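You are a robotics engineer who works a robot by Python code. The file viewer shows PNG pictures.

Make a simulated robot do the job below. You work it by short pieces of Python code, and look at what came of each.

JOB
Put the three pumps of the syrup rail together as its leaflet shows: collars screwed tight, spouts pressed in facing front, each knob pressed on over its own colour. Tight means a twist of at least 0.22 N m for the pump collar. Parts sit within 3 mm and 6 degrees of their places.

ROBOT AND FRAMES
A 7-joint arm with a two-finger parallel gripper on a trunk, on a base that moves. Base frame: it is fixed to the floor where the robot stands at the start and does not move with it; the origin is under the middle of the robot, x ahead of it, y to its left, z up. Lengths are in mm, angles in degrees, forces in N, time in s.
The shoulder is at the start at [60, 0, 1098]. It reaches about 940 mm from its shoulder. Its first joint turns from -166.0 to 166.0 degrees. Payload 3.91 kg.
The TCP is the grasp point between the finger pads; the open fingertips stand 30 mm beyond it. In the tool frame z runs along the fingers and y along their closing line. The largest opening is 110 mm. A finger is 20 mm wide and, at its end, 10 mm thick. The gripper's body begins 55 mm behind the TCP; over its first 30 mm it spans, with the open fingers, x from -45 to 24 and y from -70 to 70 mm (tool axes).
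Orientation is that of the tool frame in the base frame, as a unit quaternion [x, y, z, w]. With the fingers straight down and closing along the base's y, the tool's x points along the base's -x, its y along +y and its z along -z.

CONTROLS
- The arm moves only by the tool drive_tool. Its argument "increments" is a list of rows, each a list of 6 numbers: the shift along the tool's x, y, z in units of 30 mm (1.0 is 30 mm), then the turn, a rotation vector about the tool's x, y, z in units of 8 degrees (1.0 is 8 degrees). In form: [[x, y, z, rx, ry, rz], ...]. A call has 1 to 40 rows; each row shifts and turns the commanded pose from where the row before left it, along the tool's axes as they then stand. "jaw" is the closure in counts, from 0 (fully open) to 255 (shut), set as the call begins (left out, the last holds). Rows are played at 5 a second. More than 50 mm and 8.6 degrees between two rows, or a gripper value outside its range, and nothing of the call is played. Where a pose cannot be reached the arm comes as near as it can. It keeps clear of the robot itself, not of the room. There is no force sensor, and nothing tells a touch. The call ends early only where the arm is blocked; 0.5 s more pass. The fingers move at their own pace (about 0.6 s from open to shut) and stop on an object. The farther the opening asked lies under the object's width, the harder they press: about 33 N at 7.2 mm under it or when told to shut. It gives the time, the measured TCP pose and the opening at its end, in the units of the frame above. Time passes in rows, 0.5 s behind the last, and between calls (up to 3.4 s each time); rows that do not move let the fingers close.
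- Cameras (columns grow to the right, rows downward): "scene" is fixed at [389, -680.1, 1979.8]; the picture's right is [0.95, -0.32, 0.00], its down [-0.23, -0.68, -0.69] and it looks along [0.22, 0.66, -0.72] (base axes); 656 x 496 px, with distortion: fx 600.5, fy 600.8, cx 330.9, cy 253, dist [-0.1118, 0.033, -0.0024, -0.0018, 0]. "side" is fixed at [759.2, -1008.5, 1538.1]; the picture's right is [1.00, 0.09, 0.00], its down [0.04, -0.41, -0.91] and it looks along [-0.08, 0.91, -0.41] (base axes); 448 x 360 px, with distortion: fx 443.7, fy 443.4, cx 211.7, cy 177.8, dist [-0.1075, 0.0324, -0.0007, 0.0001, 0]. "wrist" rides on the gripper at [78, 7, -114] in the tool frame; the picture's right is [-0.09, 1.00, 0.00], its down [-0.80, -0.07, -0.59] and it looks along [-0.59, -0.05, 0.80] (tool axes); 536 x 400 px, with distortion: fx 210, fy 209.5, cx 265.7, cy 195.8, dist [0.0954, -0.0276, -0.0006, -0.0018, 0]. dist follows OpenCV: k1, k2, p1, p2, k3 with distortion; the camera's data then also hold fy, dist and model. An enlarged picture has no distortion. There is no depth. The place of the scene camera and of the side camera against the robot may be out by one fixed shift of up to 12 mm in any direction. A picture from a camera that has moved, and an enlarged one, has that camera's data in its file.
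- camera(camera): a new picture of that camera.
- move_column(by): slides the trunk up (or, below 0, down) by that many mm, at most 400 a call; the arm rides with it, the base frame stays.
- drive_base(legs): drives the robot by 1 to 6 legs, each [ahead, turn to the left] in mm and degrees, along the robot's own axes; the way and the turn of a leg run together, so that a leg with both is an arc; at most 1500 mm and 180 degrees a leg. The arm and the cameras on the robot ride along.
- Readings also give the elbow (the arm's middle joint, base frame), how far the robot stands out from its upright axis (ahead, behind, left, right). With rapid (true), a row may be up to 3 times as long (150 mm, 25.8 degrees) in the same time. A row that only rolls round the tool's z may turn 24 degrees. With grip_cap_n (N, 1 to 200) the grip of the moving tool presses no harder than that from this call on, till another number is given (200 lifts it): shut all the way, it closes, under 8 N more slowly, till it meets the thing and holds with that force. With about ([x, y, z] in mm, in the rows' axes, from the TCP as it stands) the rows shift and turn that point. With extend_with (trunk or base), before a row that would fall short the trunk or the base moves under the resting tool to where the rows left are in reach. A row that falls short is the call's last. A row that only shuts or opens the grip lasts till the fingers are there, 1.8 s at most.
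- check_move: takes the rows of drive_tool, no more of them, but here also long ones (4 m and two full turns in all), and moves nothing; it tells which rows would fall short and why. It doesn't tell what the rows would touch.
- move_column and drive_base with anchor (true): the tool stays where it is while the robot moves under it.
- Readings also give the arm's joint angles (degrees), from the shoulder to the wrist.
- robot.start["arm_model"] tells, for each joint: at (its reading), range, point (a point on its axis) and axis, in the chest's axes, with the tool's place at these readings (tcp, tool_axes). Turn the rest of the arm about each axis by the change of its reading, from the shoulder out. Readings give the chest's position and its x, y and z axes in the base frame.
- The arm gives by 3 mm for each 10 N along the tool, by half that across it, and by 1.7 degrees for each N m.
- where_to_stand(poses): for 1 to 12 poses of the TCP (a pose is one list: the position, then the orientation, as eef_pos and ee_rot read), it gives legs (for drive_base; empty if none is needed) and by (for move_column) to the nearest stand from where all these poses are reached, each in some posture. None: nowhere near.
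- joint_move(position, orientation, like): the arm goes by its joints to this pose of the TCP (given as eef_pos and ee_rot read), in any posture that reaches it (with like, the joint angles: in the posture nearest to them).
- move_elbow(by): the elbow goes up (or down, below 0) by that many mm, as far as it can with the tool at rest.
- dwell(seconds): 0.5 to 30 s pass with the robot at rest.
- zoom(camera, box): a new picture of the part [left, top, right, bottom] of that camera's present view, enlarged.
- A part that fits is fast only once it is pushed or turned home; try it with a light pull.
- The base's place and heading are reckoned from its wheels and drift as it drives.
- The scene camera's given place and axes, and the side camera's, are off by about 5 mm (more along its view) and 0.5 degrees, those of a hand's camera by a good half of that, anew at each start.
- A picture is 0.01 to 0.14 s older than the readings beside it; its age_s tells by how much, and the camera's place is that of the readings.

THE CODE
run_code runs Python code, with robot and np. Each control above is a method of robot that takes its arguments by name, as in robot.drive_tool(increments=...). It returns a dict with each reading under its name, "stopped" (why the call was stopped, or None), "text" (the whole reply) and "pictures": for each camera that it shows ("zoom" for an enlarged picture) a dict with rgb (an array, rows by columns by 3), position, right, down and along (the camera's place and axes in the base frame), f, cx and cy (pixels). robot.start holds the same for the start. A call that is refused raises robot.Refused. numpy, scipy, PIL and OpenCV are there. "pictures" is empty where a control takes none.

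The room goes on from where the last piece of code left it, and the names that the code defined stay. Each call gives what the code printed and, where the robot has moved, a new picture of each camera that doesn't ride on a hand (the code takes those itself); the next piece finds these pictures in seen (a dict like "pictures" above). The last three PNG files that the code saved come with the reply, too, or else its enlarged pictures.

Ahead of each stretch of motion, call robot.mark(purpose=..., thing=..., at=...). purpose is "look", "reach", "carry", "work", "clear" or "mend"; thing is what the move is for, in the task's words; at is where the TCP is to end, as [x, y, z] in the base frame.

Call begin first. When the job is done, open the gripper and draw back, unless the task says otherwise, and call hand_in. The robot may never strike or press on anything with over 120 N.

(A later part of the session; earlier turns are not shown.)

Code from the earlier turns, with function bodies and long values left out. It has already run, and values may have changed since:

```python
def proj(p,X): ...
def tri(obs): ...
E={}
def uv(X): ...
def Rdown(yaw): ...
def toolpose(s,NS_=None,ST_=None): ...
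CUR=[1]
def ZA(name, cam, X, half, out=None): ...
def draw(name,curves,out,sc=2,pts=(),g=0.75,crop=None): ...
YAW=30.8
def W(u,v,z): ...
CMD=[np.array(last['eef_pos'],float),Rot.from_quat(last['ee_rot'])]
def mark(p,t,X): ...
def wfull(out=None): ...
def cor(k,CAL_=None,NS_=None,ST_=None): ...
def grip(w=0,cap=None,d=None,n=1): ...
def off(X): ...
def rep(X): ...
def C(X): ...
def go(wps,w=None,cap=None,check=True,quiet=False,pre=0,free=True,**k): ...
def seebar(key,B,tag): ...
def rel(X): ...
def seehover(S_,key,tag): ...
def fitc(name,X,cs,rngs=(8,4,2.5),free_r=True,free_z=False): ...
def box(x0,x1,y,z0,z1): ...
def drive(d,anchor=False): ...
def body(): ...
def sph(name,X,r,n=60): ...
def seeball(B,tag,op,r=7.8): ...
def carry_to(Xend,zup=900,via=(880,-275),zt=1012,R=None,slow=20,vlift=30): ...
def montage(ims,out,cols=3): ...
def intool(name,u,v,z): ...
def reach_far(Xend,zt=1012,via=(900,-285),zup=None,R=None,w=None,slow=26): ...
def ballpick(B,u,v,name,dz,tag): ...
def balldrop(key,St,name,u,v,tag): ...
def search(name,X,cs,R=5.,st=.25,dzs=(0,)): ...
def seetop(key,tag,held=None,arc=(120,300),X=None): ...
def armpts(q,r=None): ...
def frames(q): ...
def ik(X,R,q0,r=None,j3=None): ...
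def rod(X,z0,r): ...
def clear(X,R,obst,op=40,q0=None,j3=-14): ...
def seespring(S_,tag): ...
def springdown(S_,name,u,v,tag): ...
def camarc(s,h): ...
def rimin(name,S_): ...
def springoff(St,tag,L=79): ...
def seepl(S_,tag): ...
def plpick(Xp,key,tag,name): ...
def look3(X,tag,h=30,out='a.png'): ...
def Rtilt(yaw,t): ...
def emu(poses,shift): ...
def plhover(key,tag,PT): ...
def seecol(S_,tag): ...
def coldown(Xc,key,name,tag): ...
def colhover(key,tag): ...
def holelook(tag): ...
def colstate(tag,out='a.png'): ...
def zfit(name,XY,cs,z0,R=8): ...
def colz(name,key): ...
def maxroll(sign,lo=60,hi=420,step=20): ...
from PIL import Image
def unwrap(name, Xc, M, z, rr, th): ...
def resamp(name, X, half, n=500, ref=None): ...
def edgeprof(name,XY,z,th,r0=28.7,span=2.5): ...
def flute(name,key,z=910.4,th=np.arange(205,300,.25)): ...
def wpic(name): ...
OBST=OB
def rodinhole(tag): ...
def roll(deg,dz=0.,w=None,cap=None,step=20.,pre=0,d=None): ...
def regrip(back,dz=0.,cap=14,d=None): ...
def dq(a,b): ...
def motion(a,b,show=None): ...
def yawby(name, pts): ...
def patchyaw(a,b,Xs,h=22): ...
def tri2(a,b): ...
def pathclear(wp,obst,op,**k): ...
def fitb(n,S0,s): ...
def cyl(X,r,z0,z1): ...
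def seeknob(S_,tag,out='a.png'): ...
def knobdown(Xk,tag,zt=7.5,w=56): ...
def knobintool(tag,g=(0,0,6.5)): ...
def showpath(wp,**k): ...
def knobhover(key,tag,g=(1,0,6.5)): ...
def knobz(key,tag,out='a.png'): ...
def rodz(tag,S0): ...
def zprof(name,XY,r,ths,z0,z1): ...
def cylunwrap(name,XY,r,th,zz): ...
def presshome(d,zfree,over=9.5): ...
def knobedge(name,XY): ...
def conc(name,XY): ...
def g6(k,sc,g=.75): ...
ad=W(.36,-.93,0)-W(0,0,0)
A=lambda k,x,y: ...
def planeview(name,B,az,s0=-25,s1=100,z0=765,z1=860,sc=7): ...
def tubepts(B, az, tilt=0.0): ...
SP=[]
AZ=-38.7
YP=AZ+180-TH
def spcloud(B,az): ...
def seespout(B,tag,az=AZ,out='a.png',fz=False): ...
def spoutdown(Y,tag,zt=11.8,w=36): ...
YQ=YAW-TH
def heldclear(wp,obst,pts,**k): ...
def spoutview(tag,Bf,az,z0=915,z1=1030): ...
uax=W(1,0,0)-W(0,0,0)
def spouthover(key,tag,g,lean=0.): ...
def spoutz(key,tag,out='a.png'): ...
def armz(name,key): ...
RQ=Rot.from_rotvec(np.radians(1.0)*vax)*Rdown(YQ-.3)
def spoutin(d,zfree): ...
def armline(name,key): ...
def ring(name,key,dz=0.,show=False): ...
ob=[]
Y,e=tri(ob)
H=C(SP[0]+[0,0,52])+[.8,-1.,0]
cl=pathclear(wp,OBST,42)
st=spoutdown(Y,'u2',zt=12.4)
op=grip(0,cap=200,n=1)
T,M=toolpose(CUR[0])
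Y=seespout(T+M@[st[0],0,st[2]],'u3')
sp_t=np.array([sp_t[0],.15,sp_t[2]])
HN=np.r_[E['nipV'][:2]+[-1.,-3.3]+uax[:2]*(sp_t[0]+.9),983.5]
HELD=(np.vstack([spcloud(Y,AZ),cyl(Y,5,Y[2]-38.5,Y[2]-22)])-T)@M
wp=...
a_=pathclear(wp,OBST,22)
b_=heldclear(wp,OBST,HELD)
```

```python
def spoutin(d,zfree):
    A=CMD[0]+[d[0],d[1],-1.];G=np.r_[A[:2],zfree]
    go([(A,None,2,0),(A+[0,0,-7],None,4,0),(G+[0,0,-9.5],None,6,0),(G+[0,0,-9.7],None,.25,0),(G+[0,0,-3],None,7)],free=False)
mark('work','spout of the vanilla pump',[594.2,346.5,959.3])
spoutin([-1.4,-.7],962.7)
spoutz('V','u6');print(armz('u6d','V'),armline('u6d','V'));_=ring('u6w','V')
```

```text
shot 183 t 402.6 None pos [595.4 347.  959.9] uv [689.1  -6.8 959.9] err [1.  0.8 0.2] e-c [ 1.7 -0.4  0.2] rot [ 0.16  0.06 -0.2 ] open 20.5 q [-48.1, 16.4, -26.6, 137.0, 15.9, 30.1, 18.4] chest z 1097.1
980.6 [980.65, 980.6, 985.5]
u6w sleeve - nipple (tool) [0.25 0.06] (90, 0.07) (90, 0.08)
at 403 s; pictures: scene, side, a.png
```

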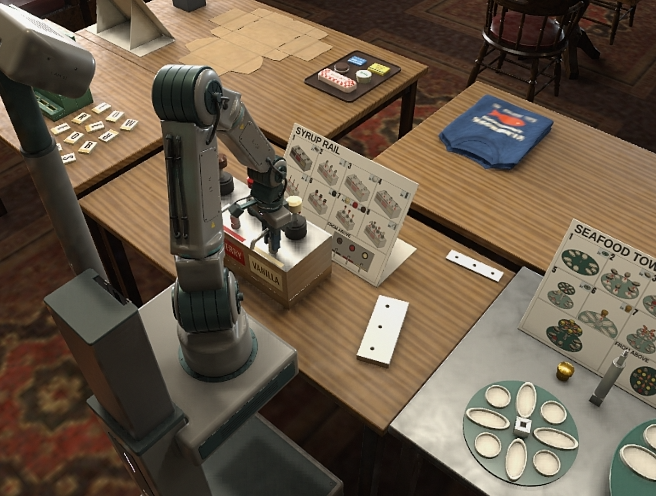

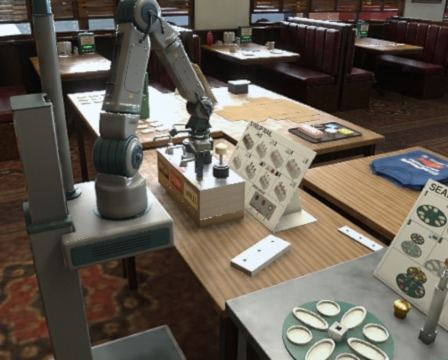

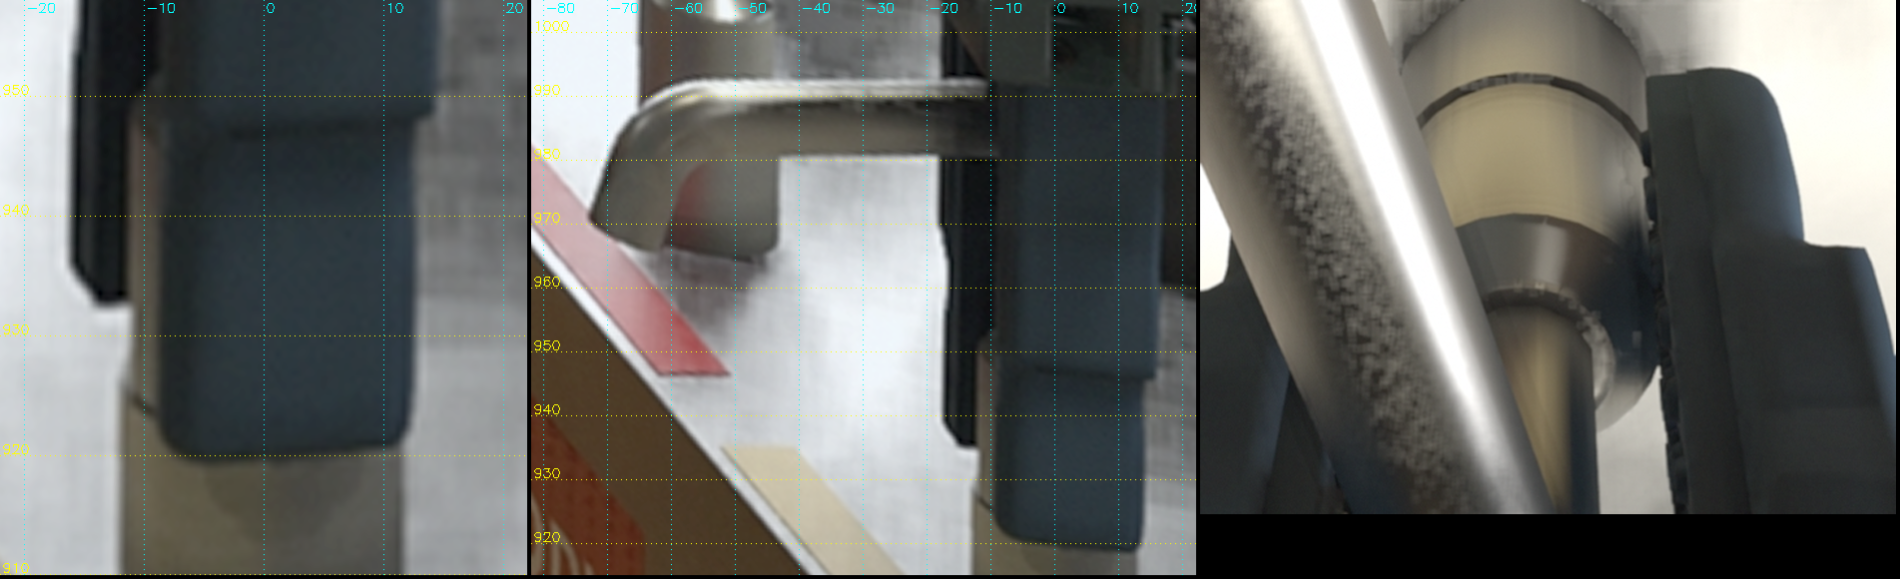

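```python
OBST['SPP']=np.vstack([spcloud(E['nip'+k]+[0,0,22.5],YAW+180) for k in 'CRV'])
F_=C(W(650,-90,1110))
wp=[(CMD[0]+[0,0,105],None,26,24),(F_,Rdown(YAW),30)]
cl=pathclear(wp,OBST,90);assert cl>12
mark('clear','syrup rail',F_)
go(wp,w=90,pre=2)
Xm=W(735,130,950);ZA('fS','scene',Xm,215);ZA('fD','side',Xm,190);f=wfull()
montage([g6('fS',1.42),g6('fD',2.0)],'a.png',2)
Image.fromarray(g6(f,2.4)).save('b.png')
```

```text
9 {'LF': ('fing', 236, array([688.,  -7., 974.])), 'RAIL': ('fing', 35, array([688.,  -7., 974.])), 'RODS': ('box', 37, array([688.,  -7., 974.])), 'STEEL': ('fing', 428, array([ 649.,  -90., 1111.])), 'COL': ('fing', 50, array([688.,  -7., 974.])), 'KN': ('box', 20, array([688.,  -7., 974.])), 'NIP': ('fing', 35, array([688.,  -7., 974.])), 'SPP': ('fing', 31, array([688.,  -7., 974.]))} [-41. -15. -25. 136.  -7.  57.  20.] every row is in reach
shot 184 t 405.7 None pos [ 603.   255.5 1108.5] uv [ 648.8  -89.3 1108.5] err [-0.4  0.7 -2.2] e-c [-3.5 -0.2 -0.3] rot [ 0.25  0.31 -0.23] open 90.4 q [-51.1, -15.7, -33.9, 136.4, -9.9, 57.3, 23.3] chest z 1097.0
at 406 s; pictures: scene, side, a.png, b.png
```

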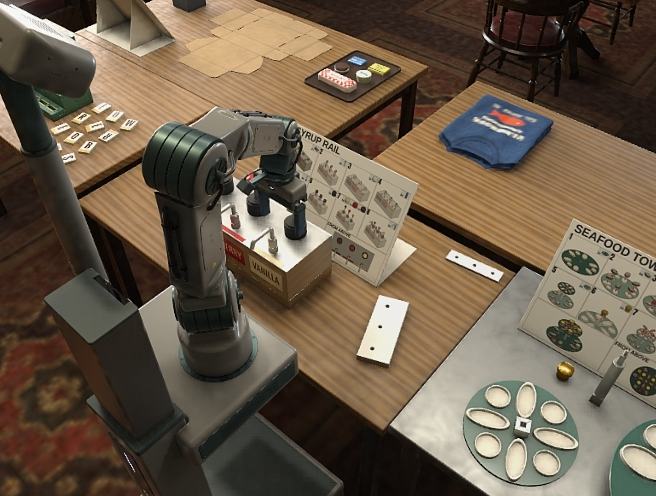

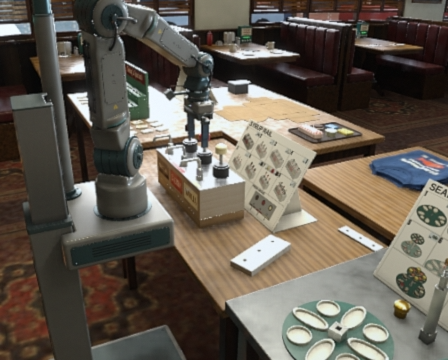

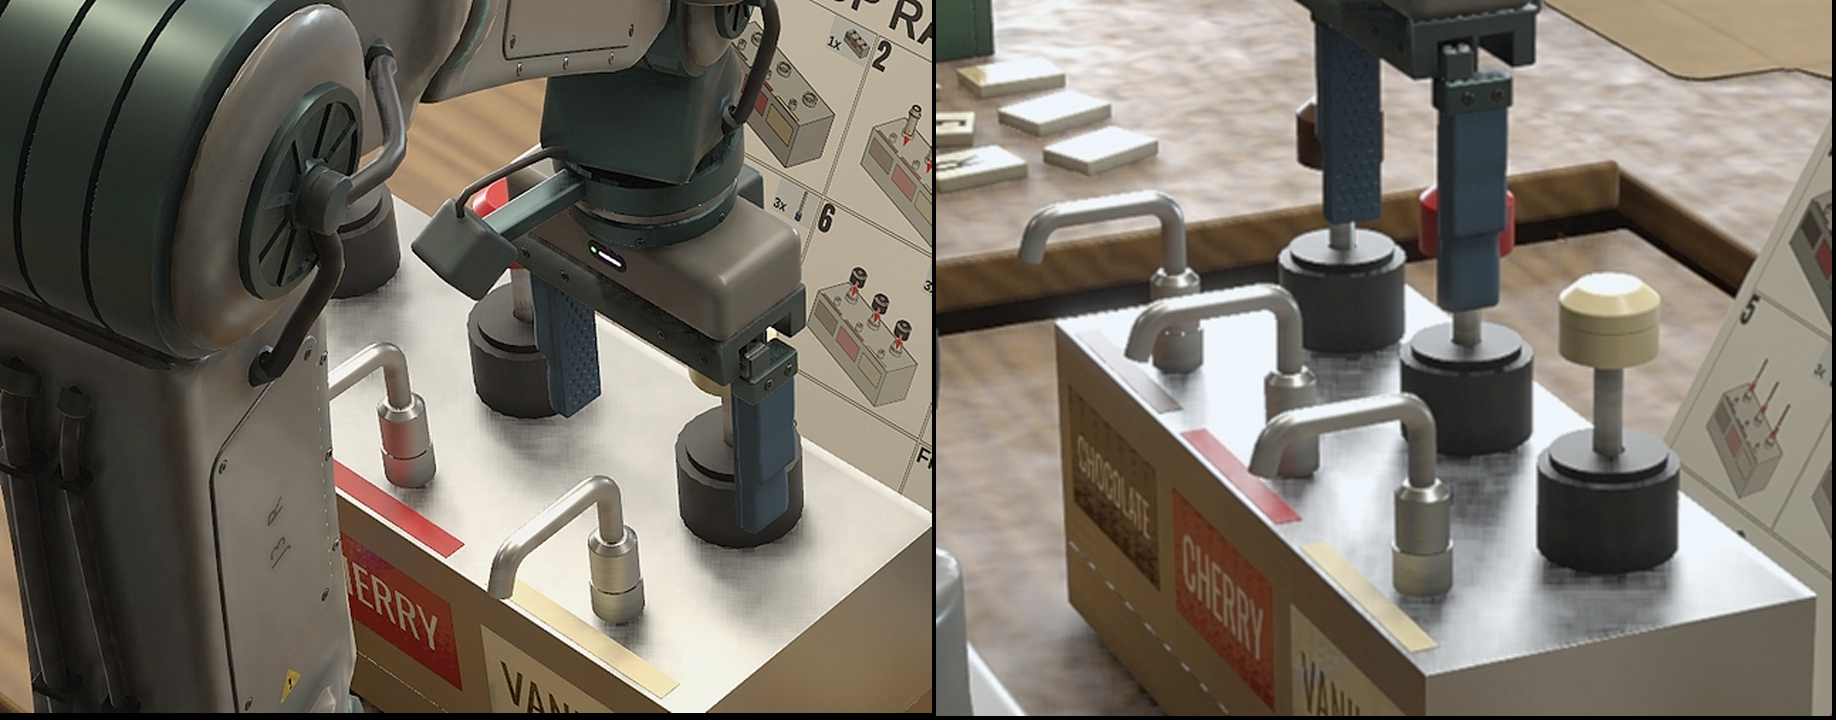

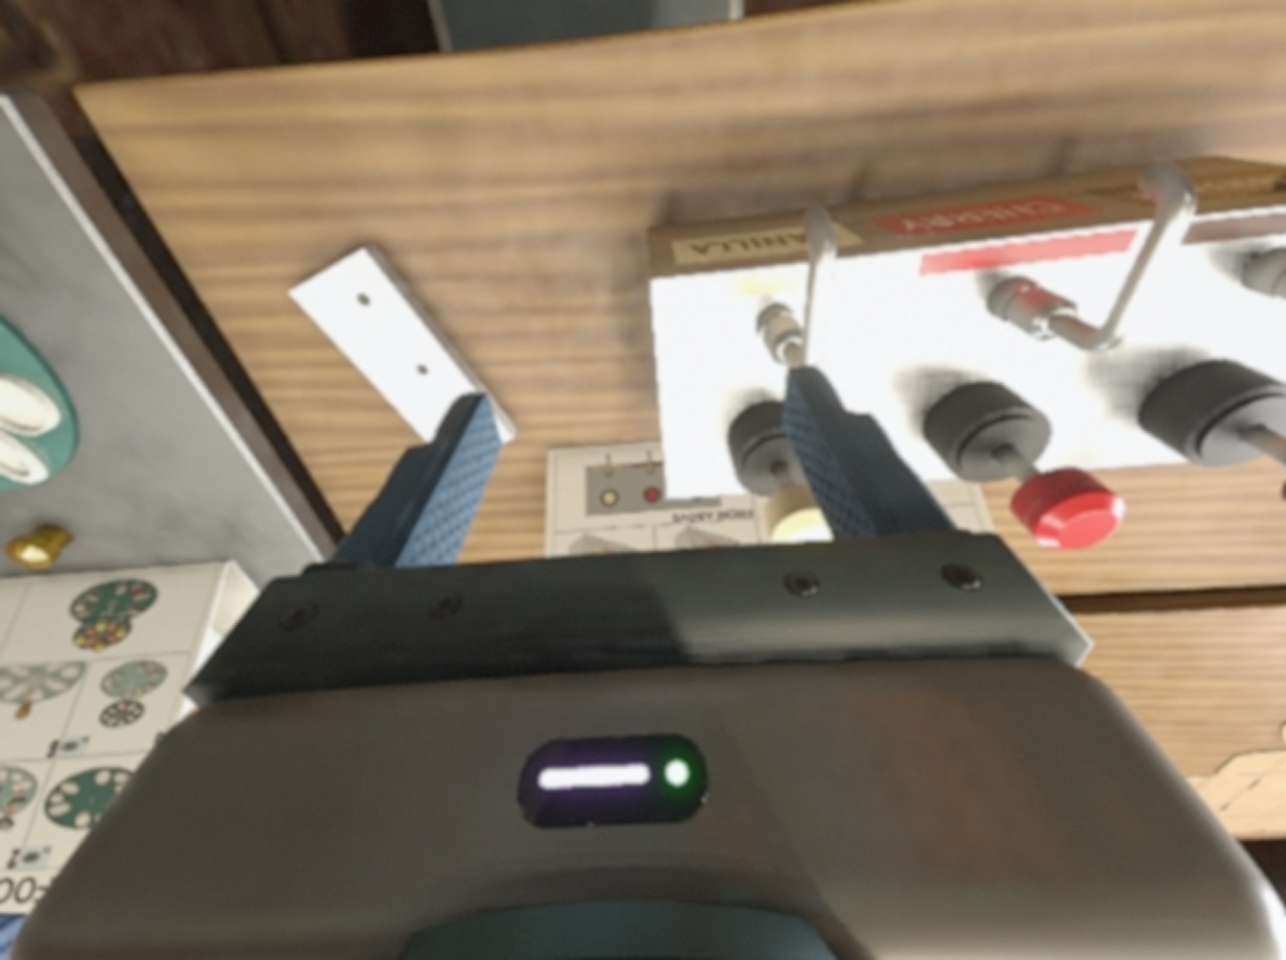

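```python
ims=[];im2=[]
for k,XY in(('C',np.array([528.4,622.5,0])),('R',np.array([597.9,506.5,0])),('V',np.array([666.4,390.4,0]))):
    S0=E['nip'+k];ZA('z'+k+'d','side',S0+[0,0,25]-uax*25,60);ZA('z'+k+'k','side',XY+[0,0,975],62)
    print(k,'spout arm',armline('z'+k+'d',k),'collar',colz('z'+k+'k',k)[1])
    ims.append(planeview('z'+k+'d',S0,YAW,-82,22,910,1000,6))
    im2.append(planeview('z'+k+'k',XY,8,-52,52,900,1035,6))
montage(ims+im2,'a.png',3)
ZA('zW','wrist',W(665,60,975),125)
Image.fromarray(draw('zW',[tubepts(E['nip'+k]+[0,-2.5,22.5],YAW+180,0) for k in 'RV'],None,sc=2.2,g=1.5)).save('b.png')
```

```text
C spout arm [980.7, 980.7, 980.7] collar 950.75
R spout arm [980.65, 980.7, 975.7] collar 951.15
V spout arm [980.65, 980.6, 980.35] collar 951.35
at 406 s; pictures: a.png, b.png
```

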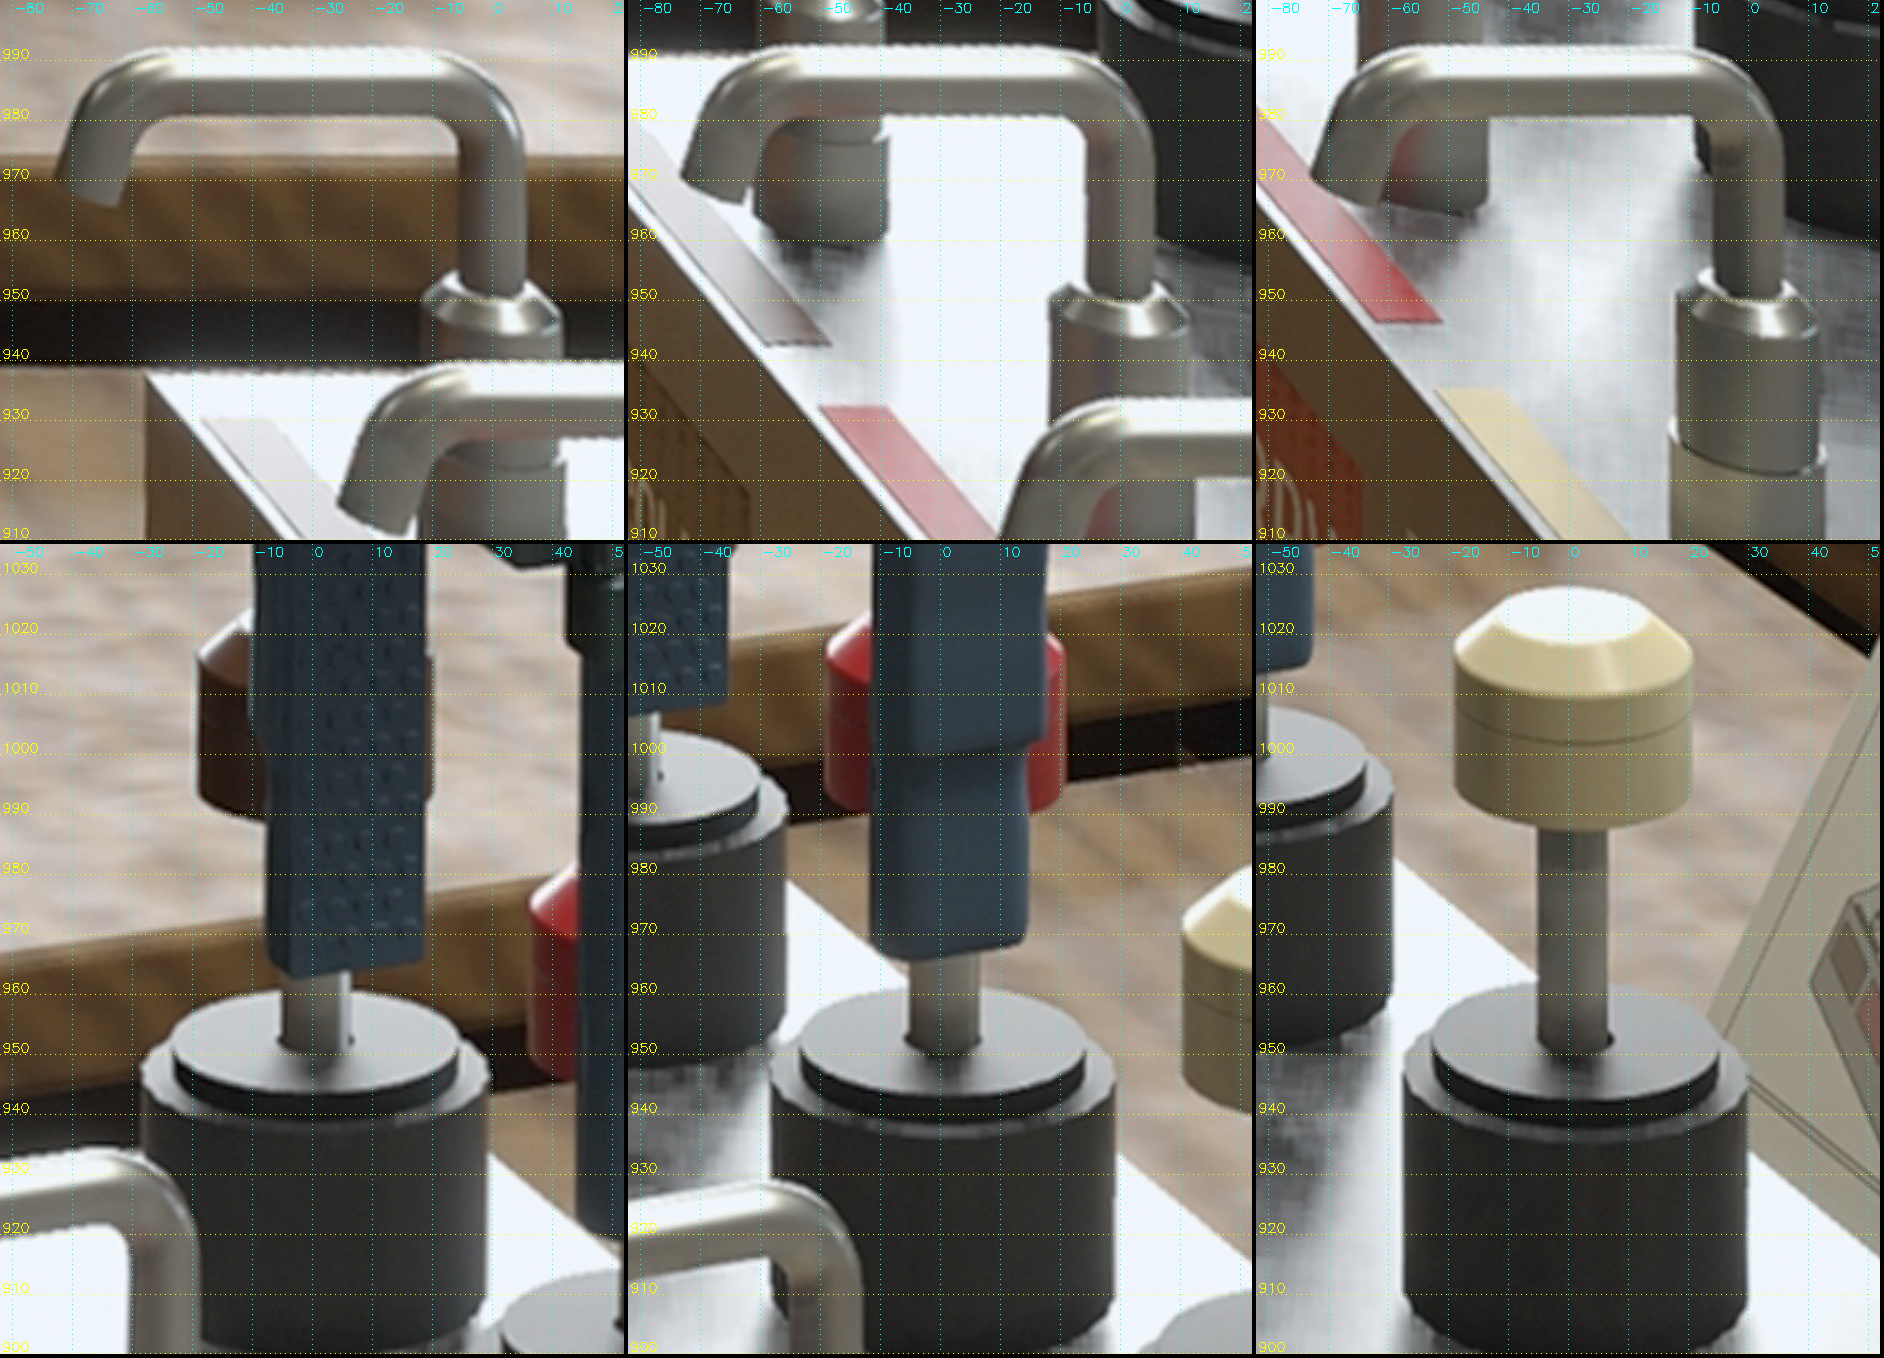

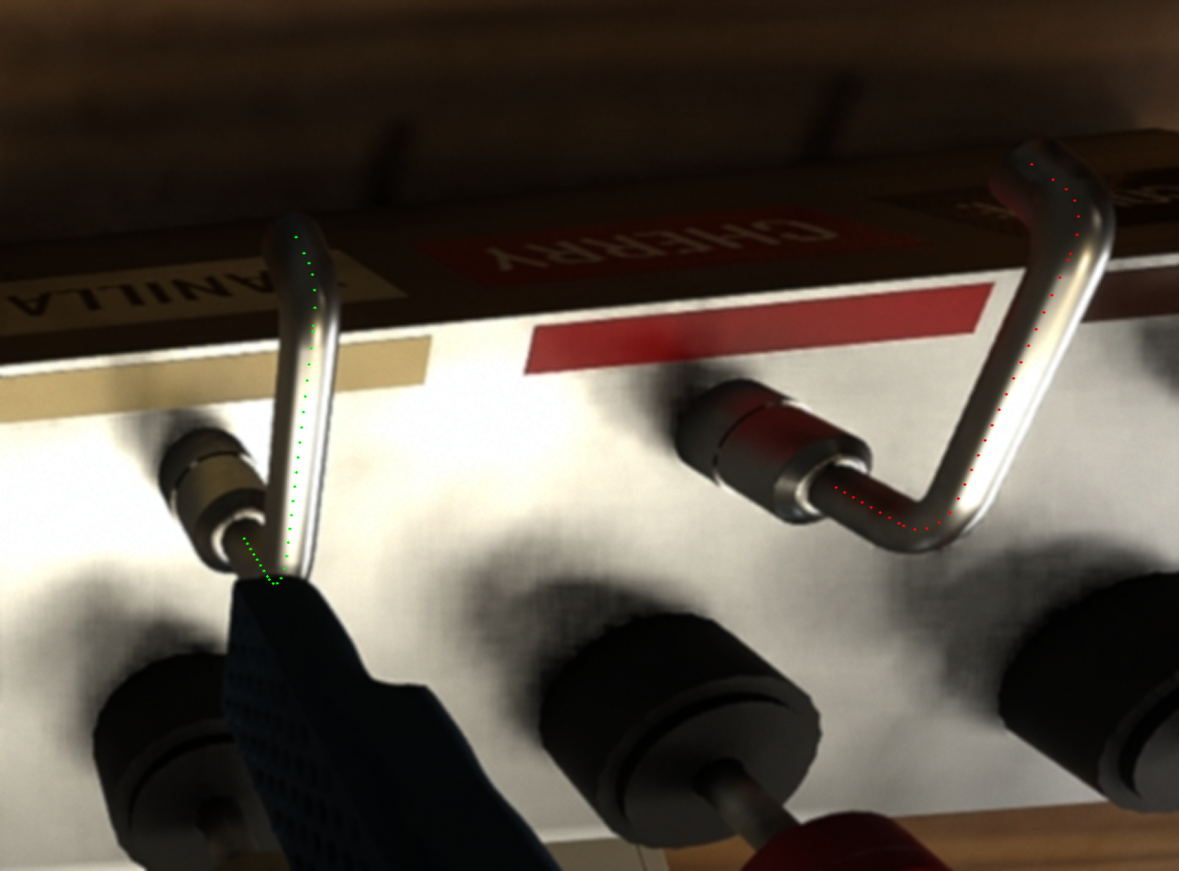

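Request:
hand_in()

```text
Handed in.
```

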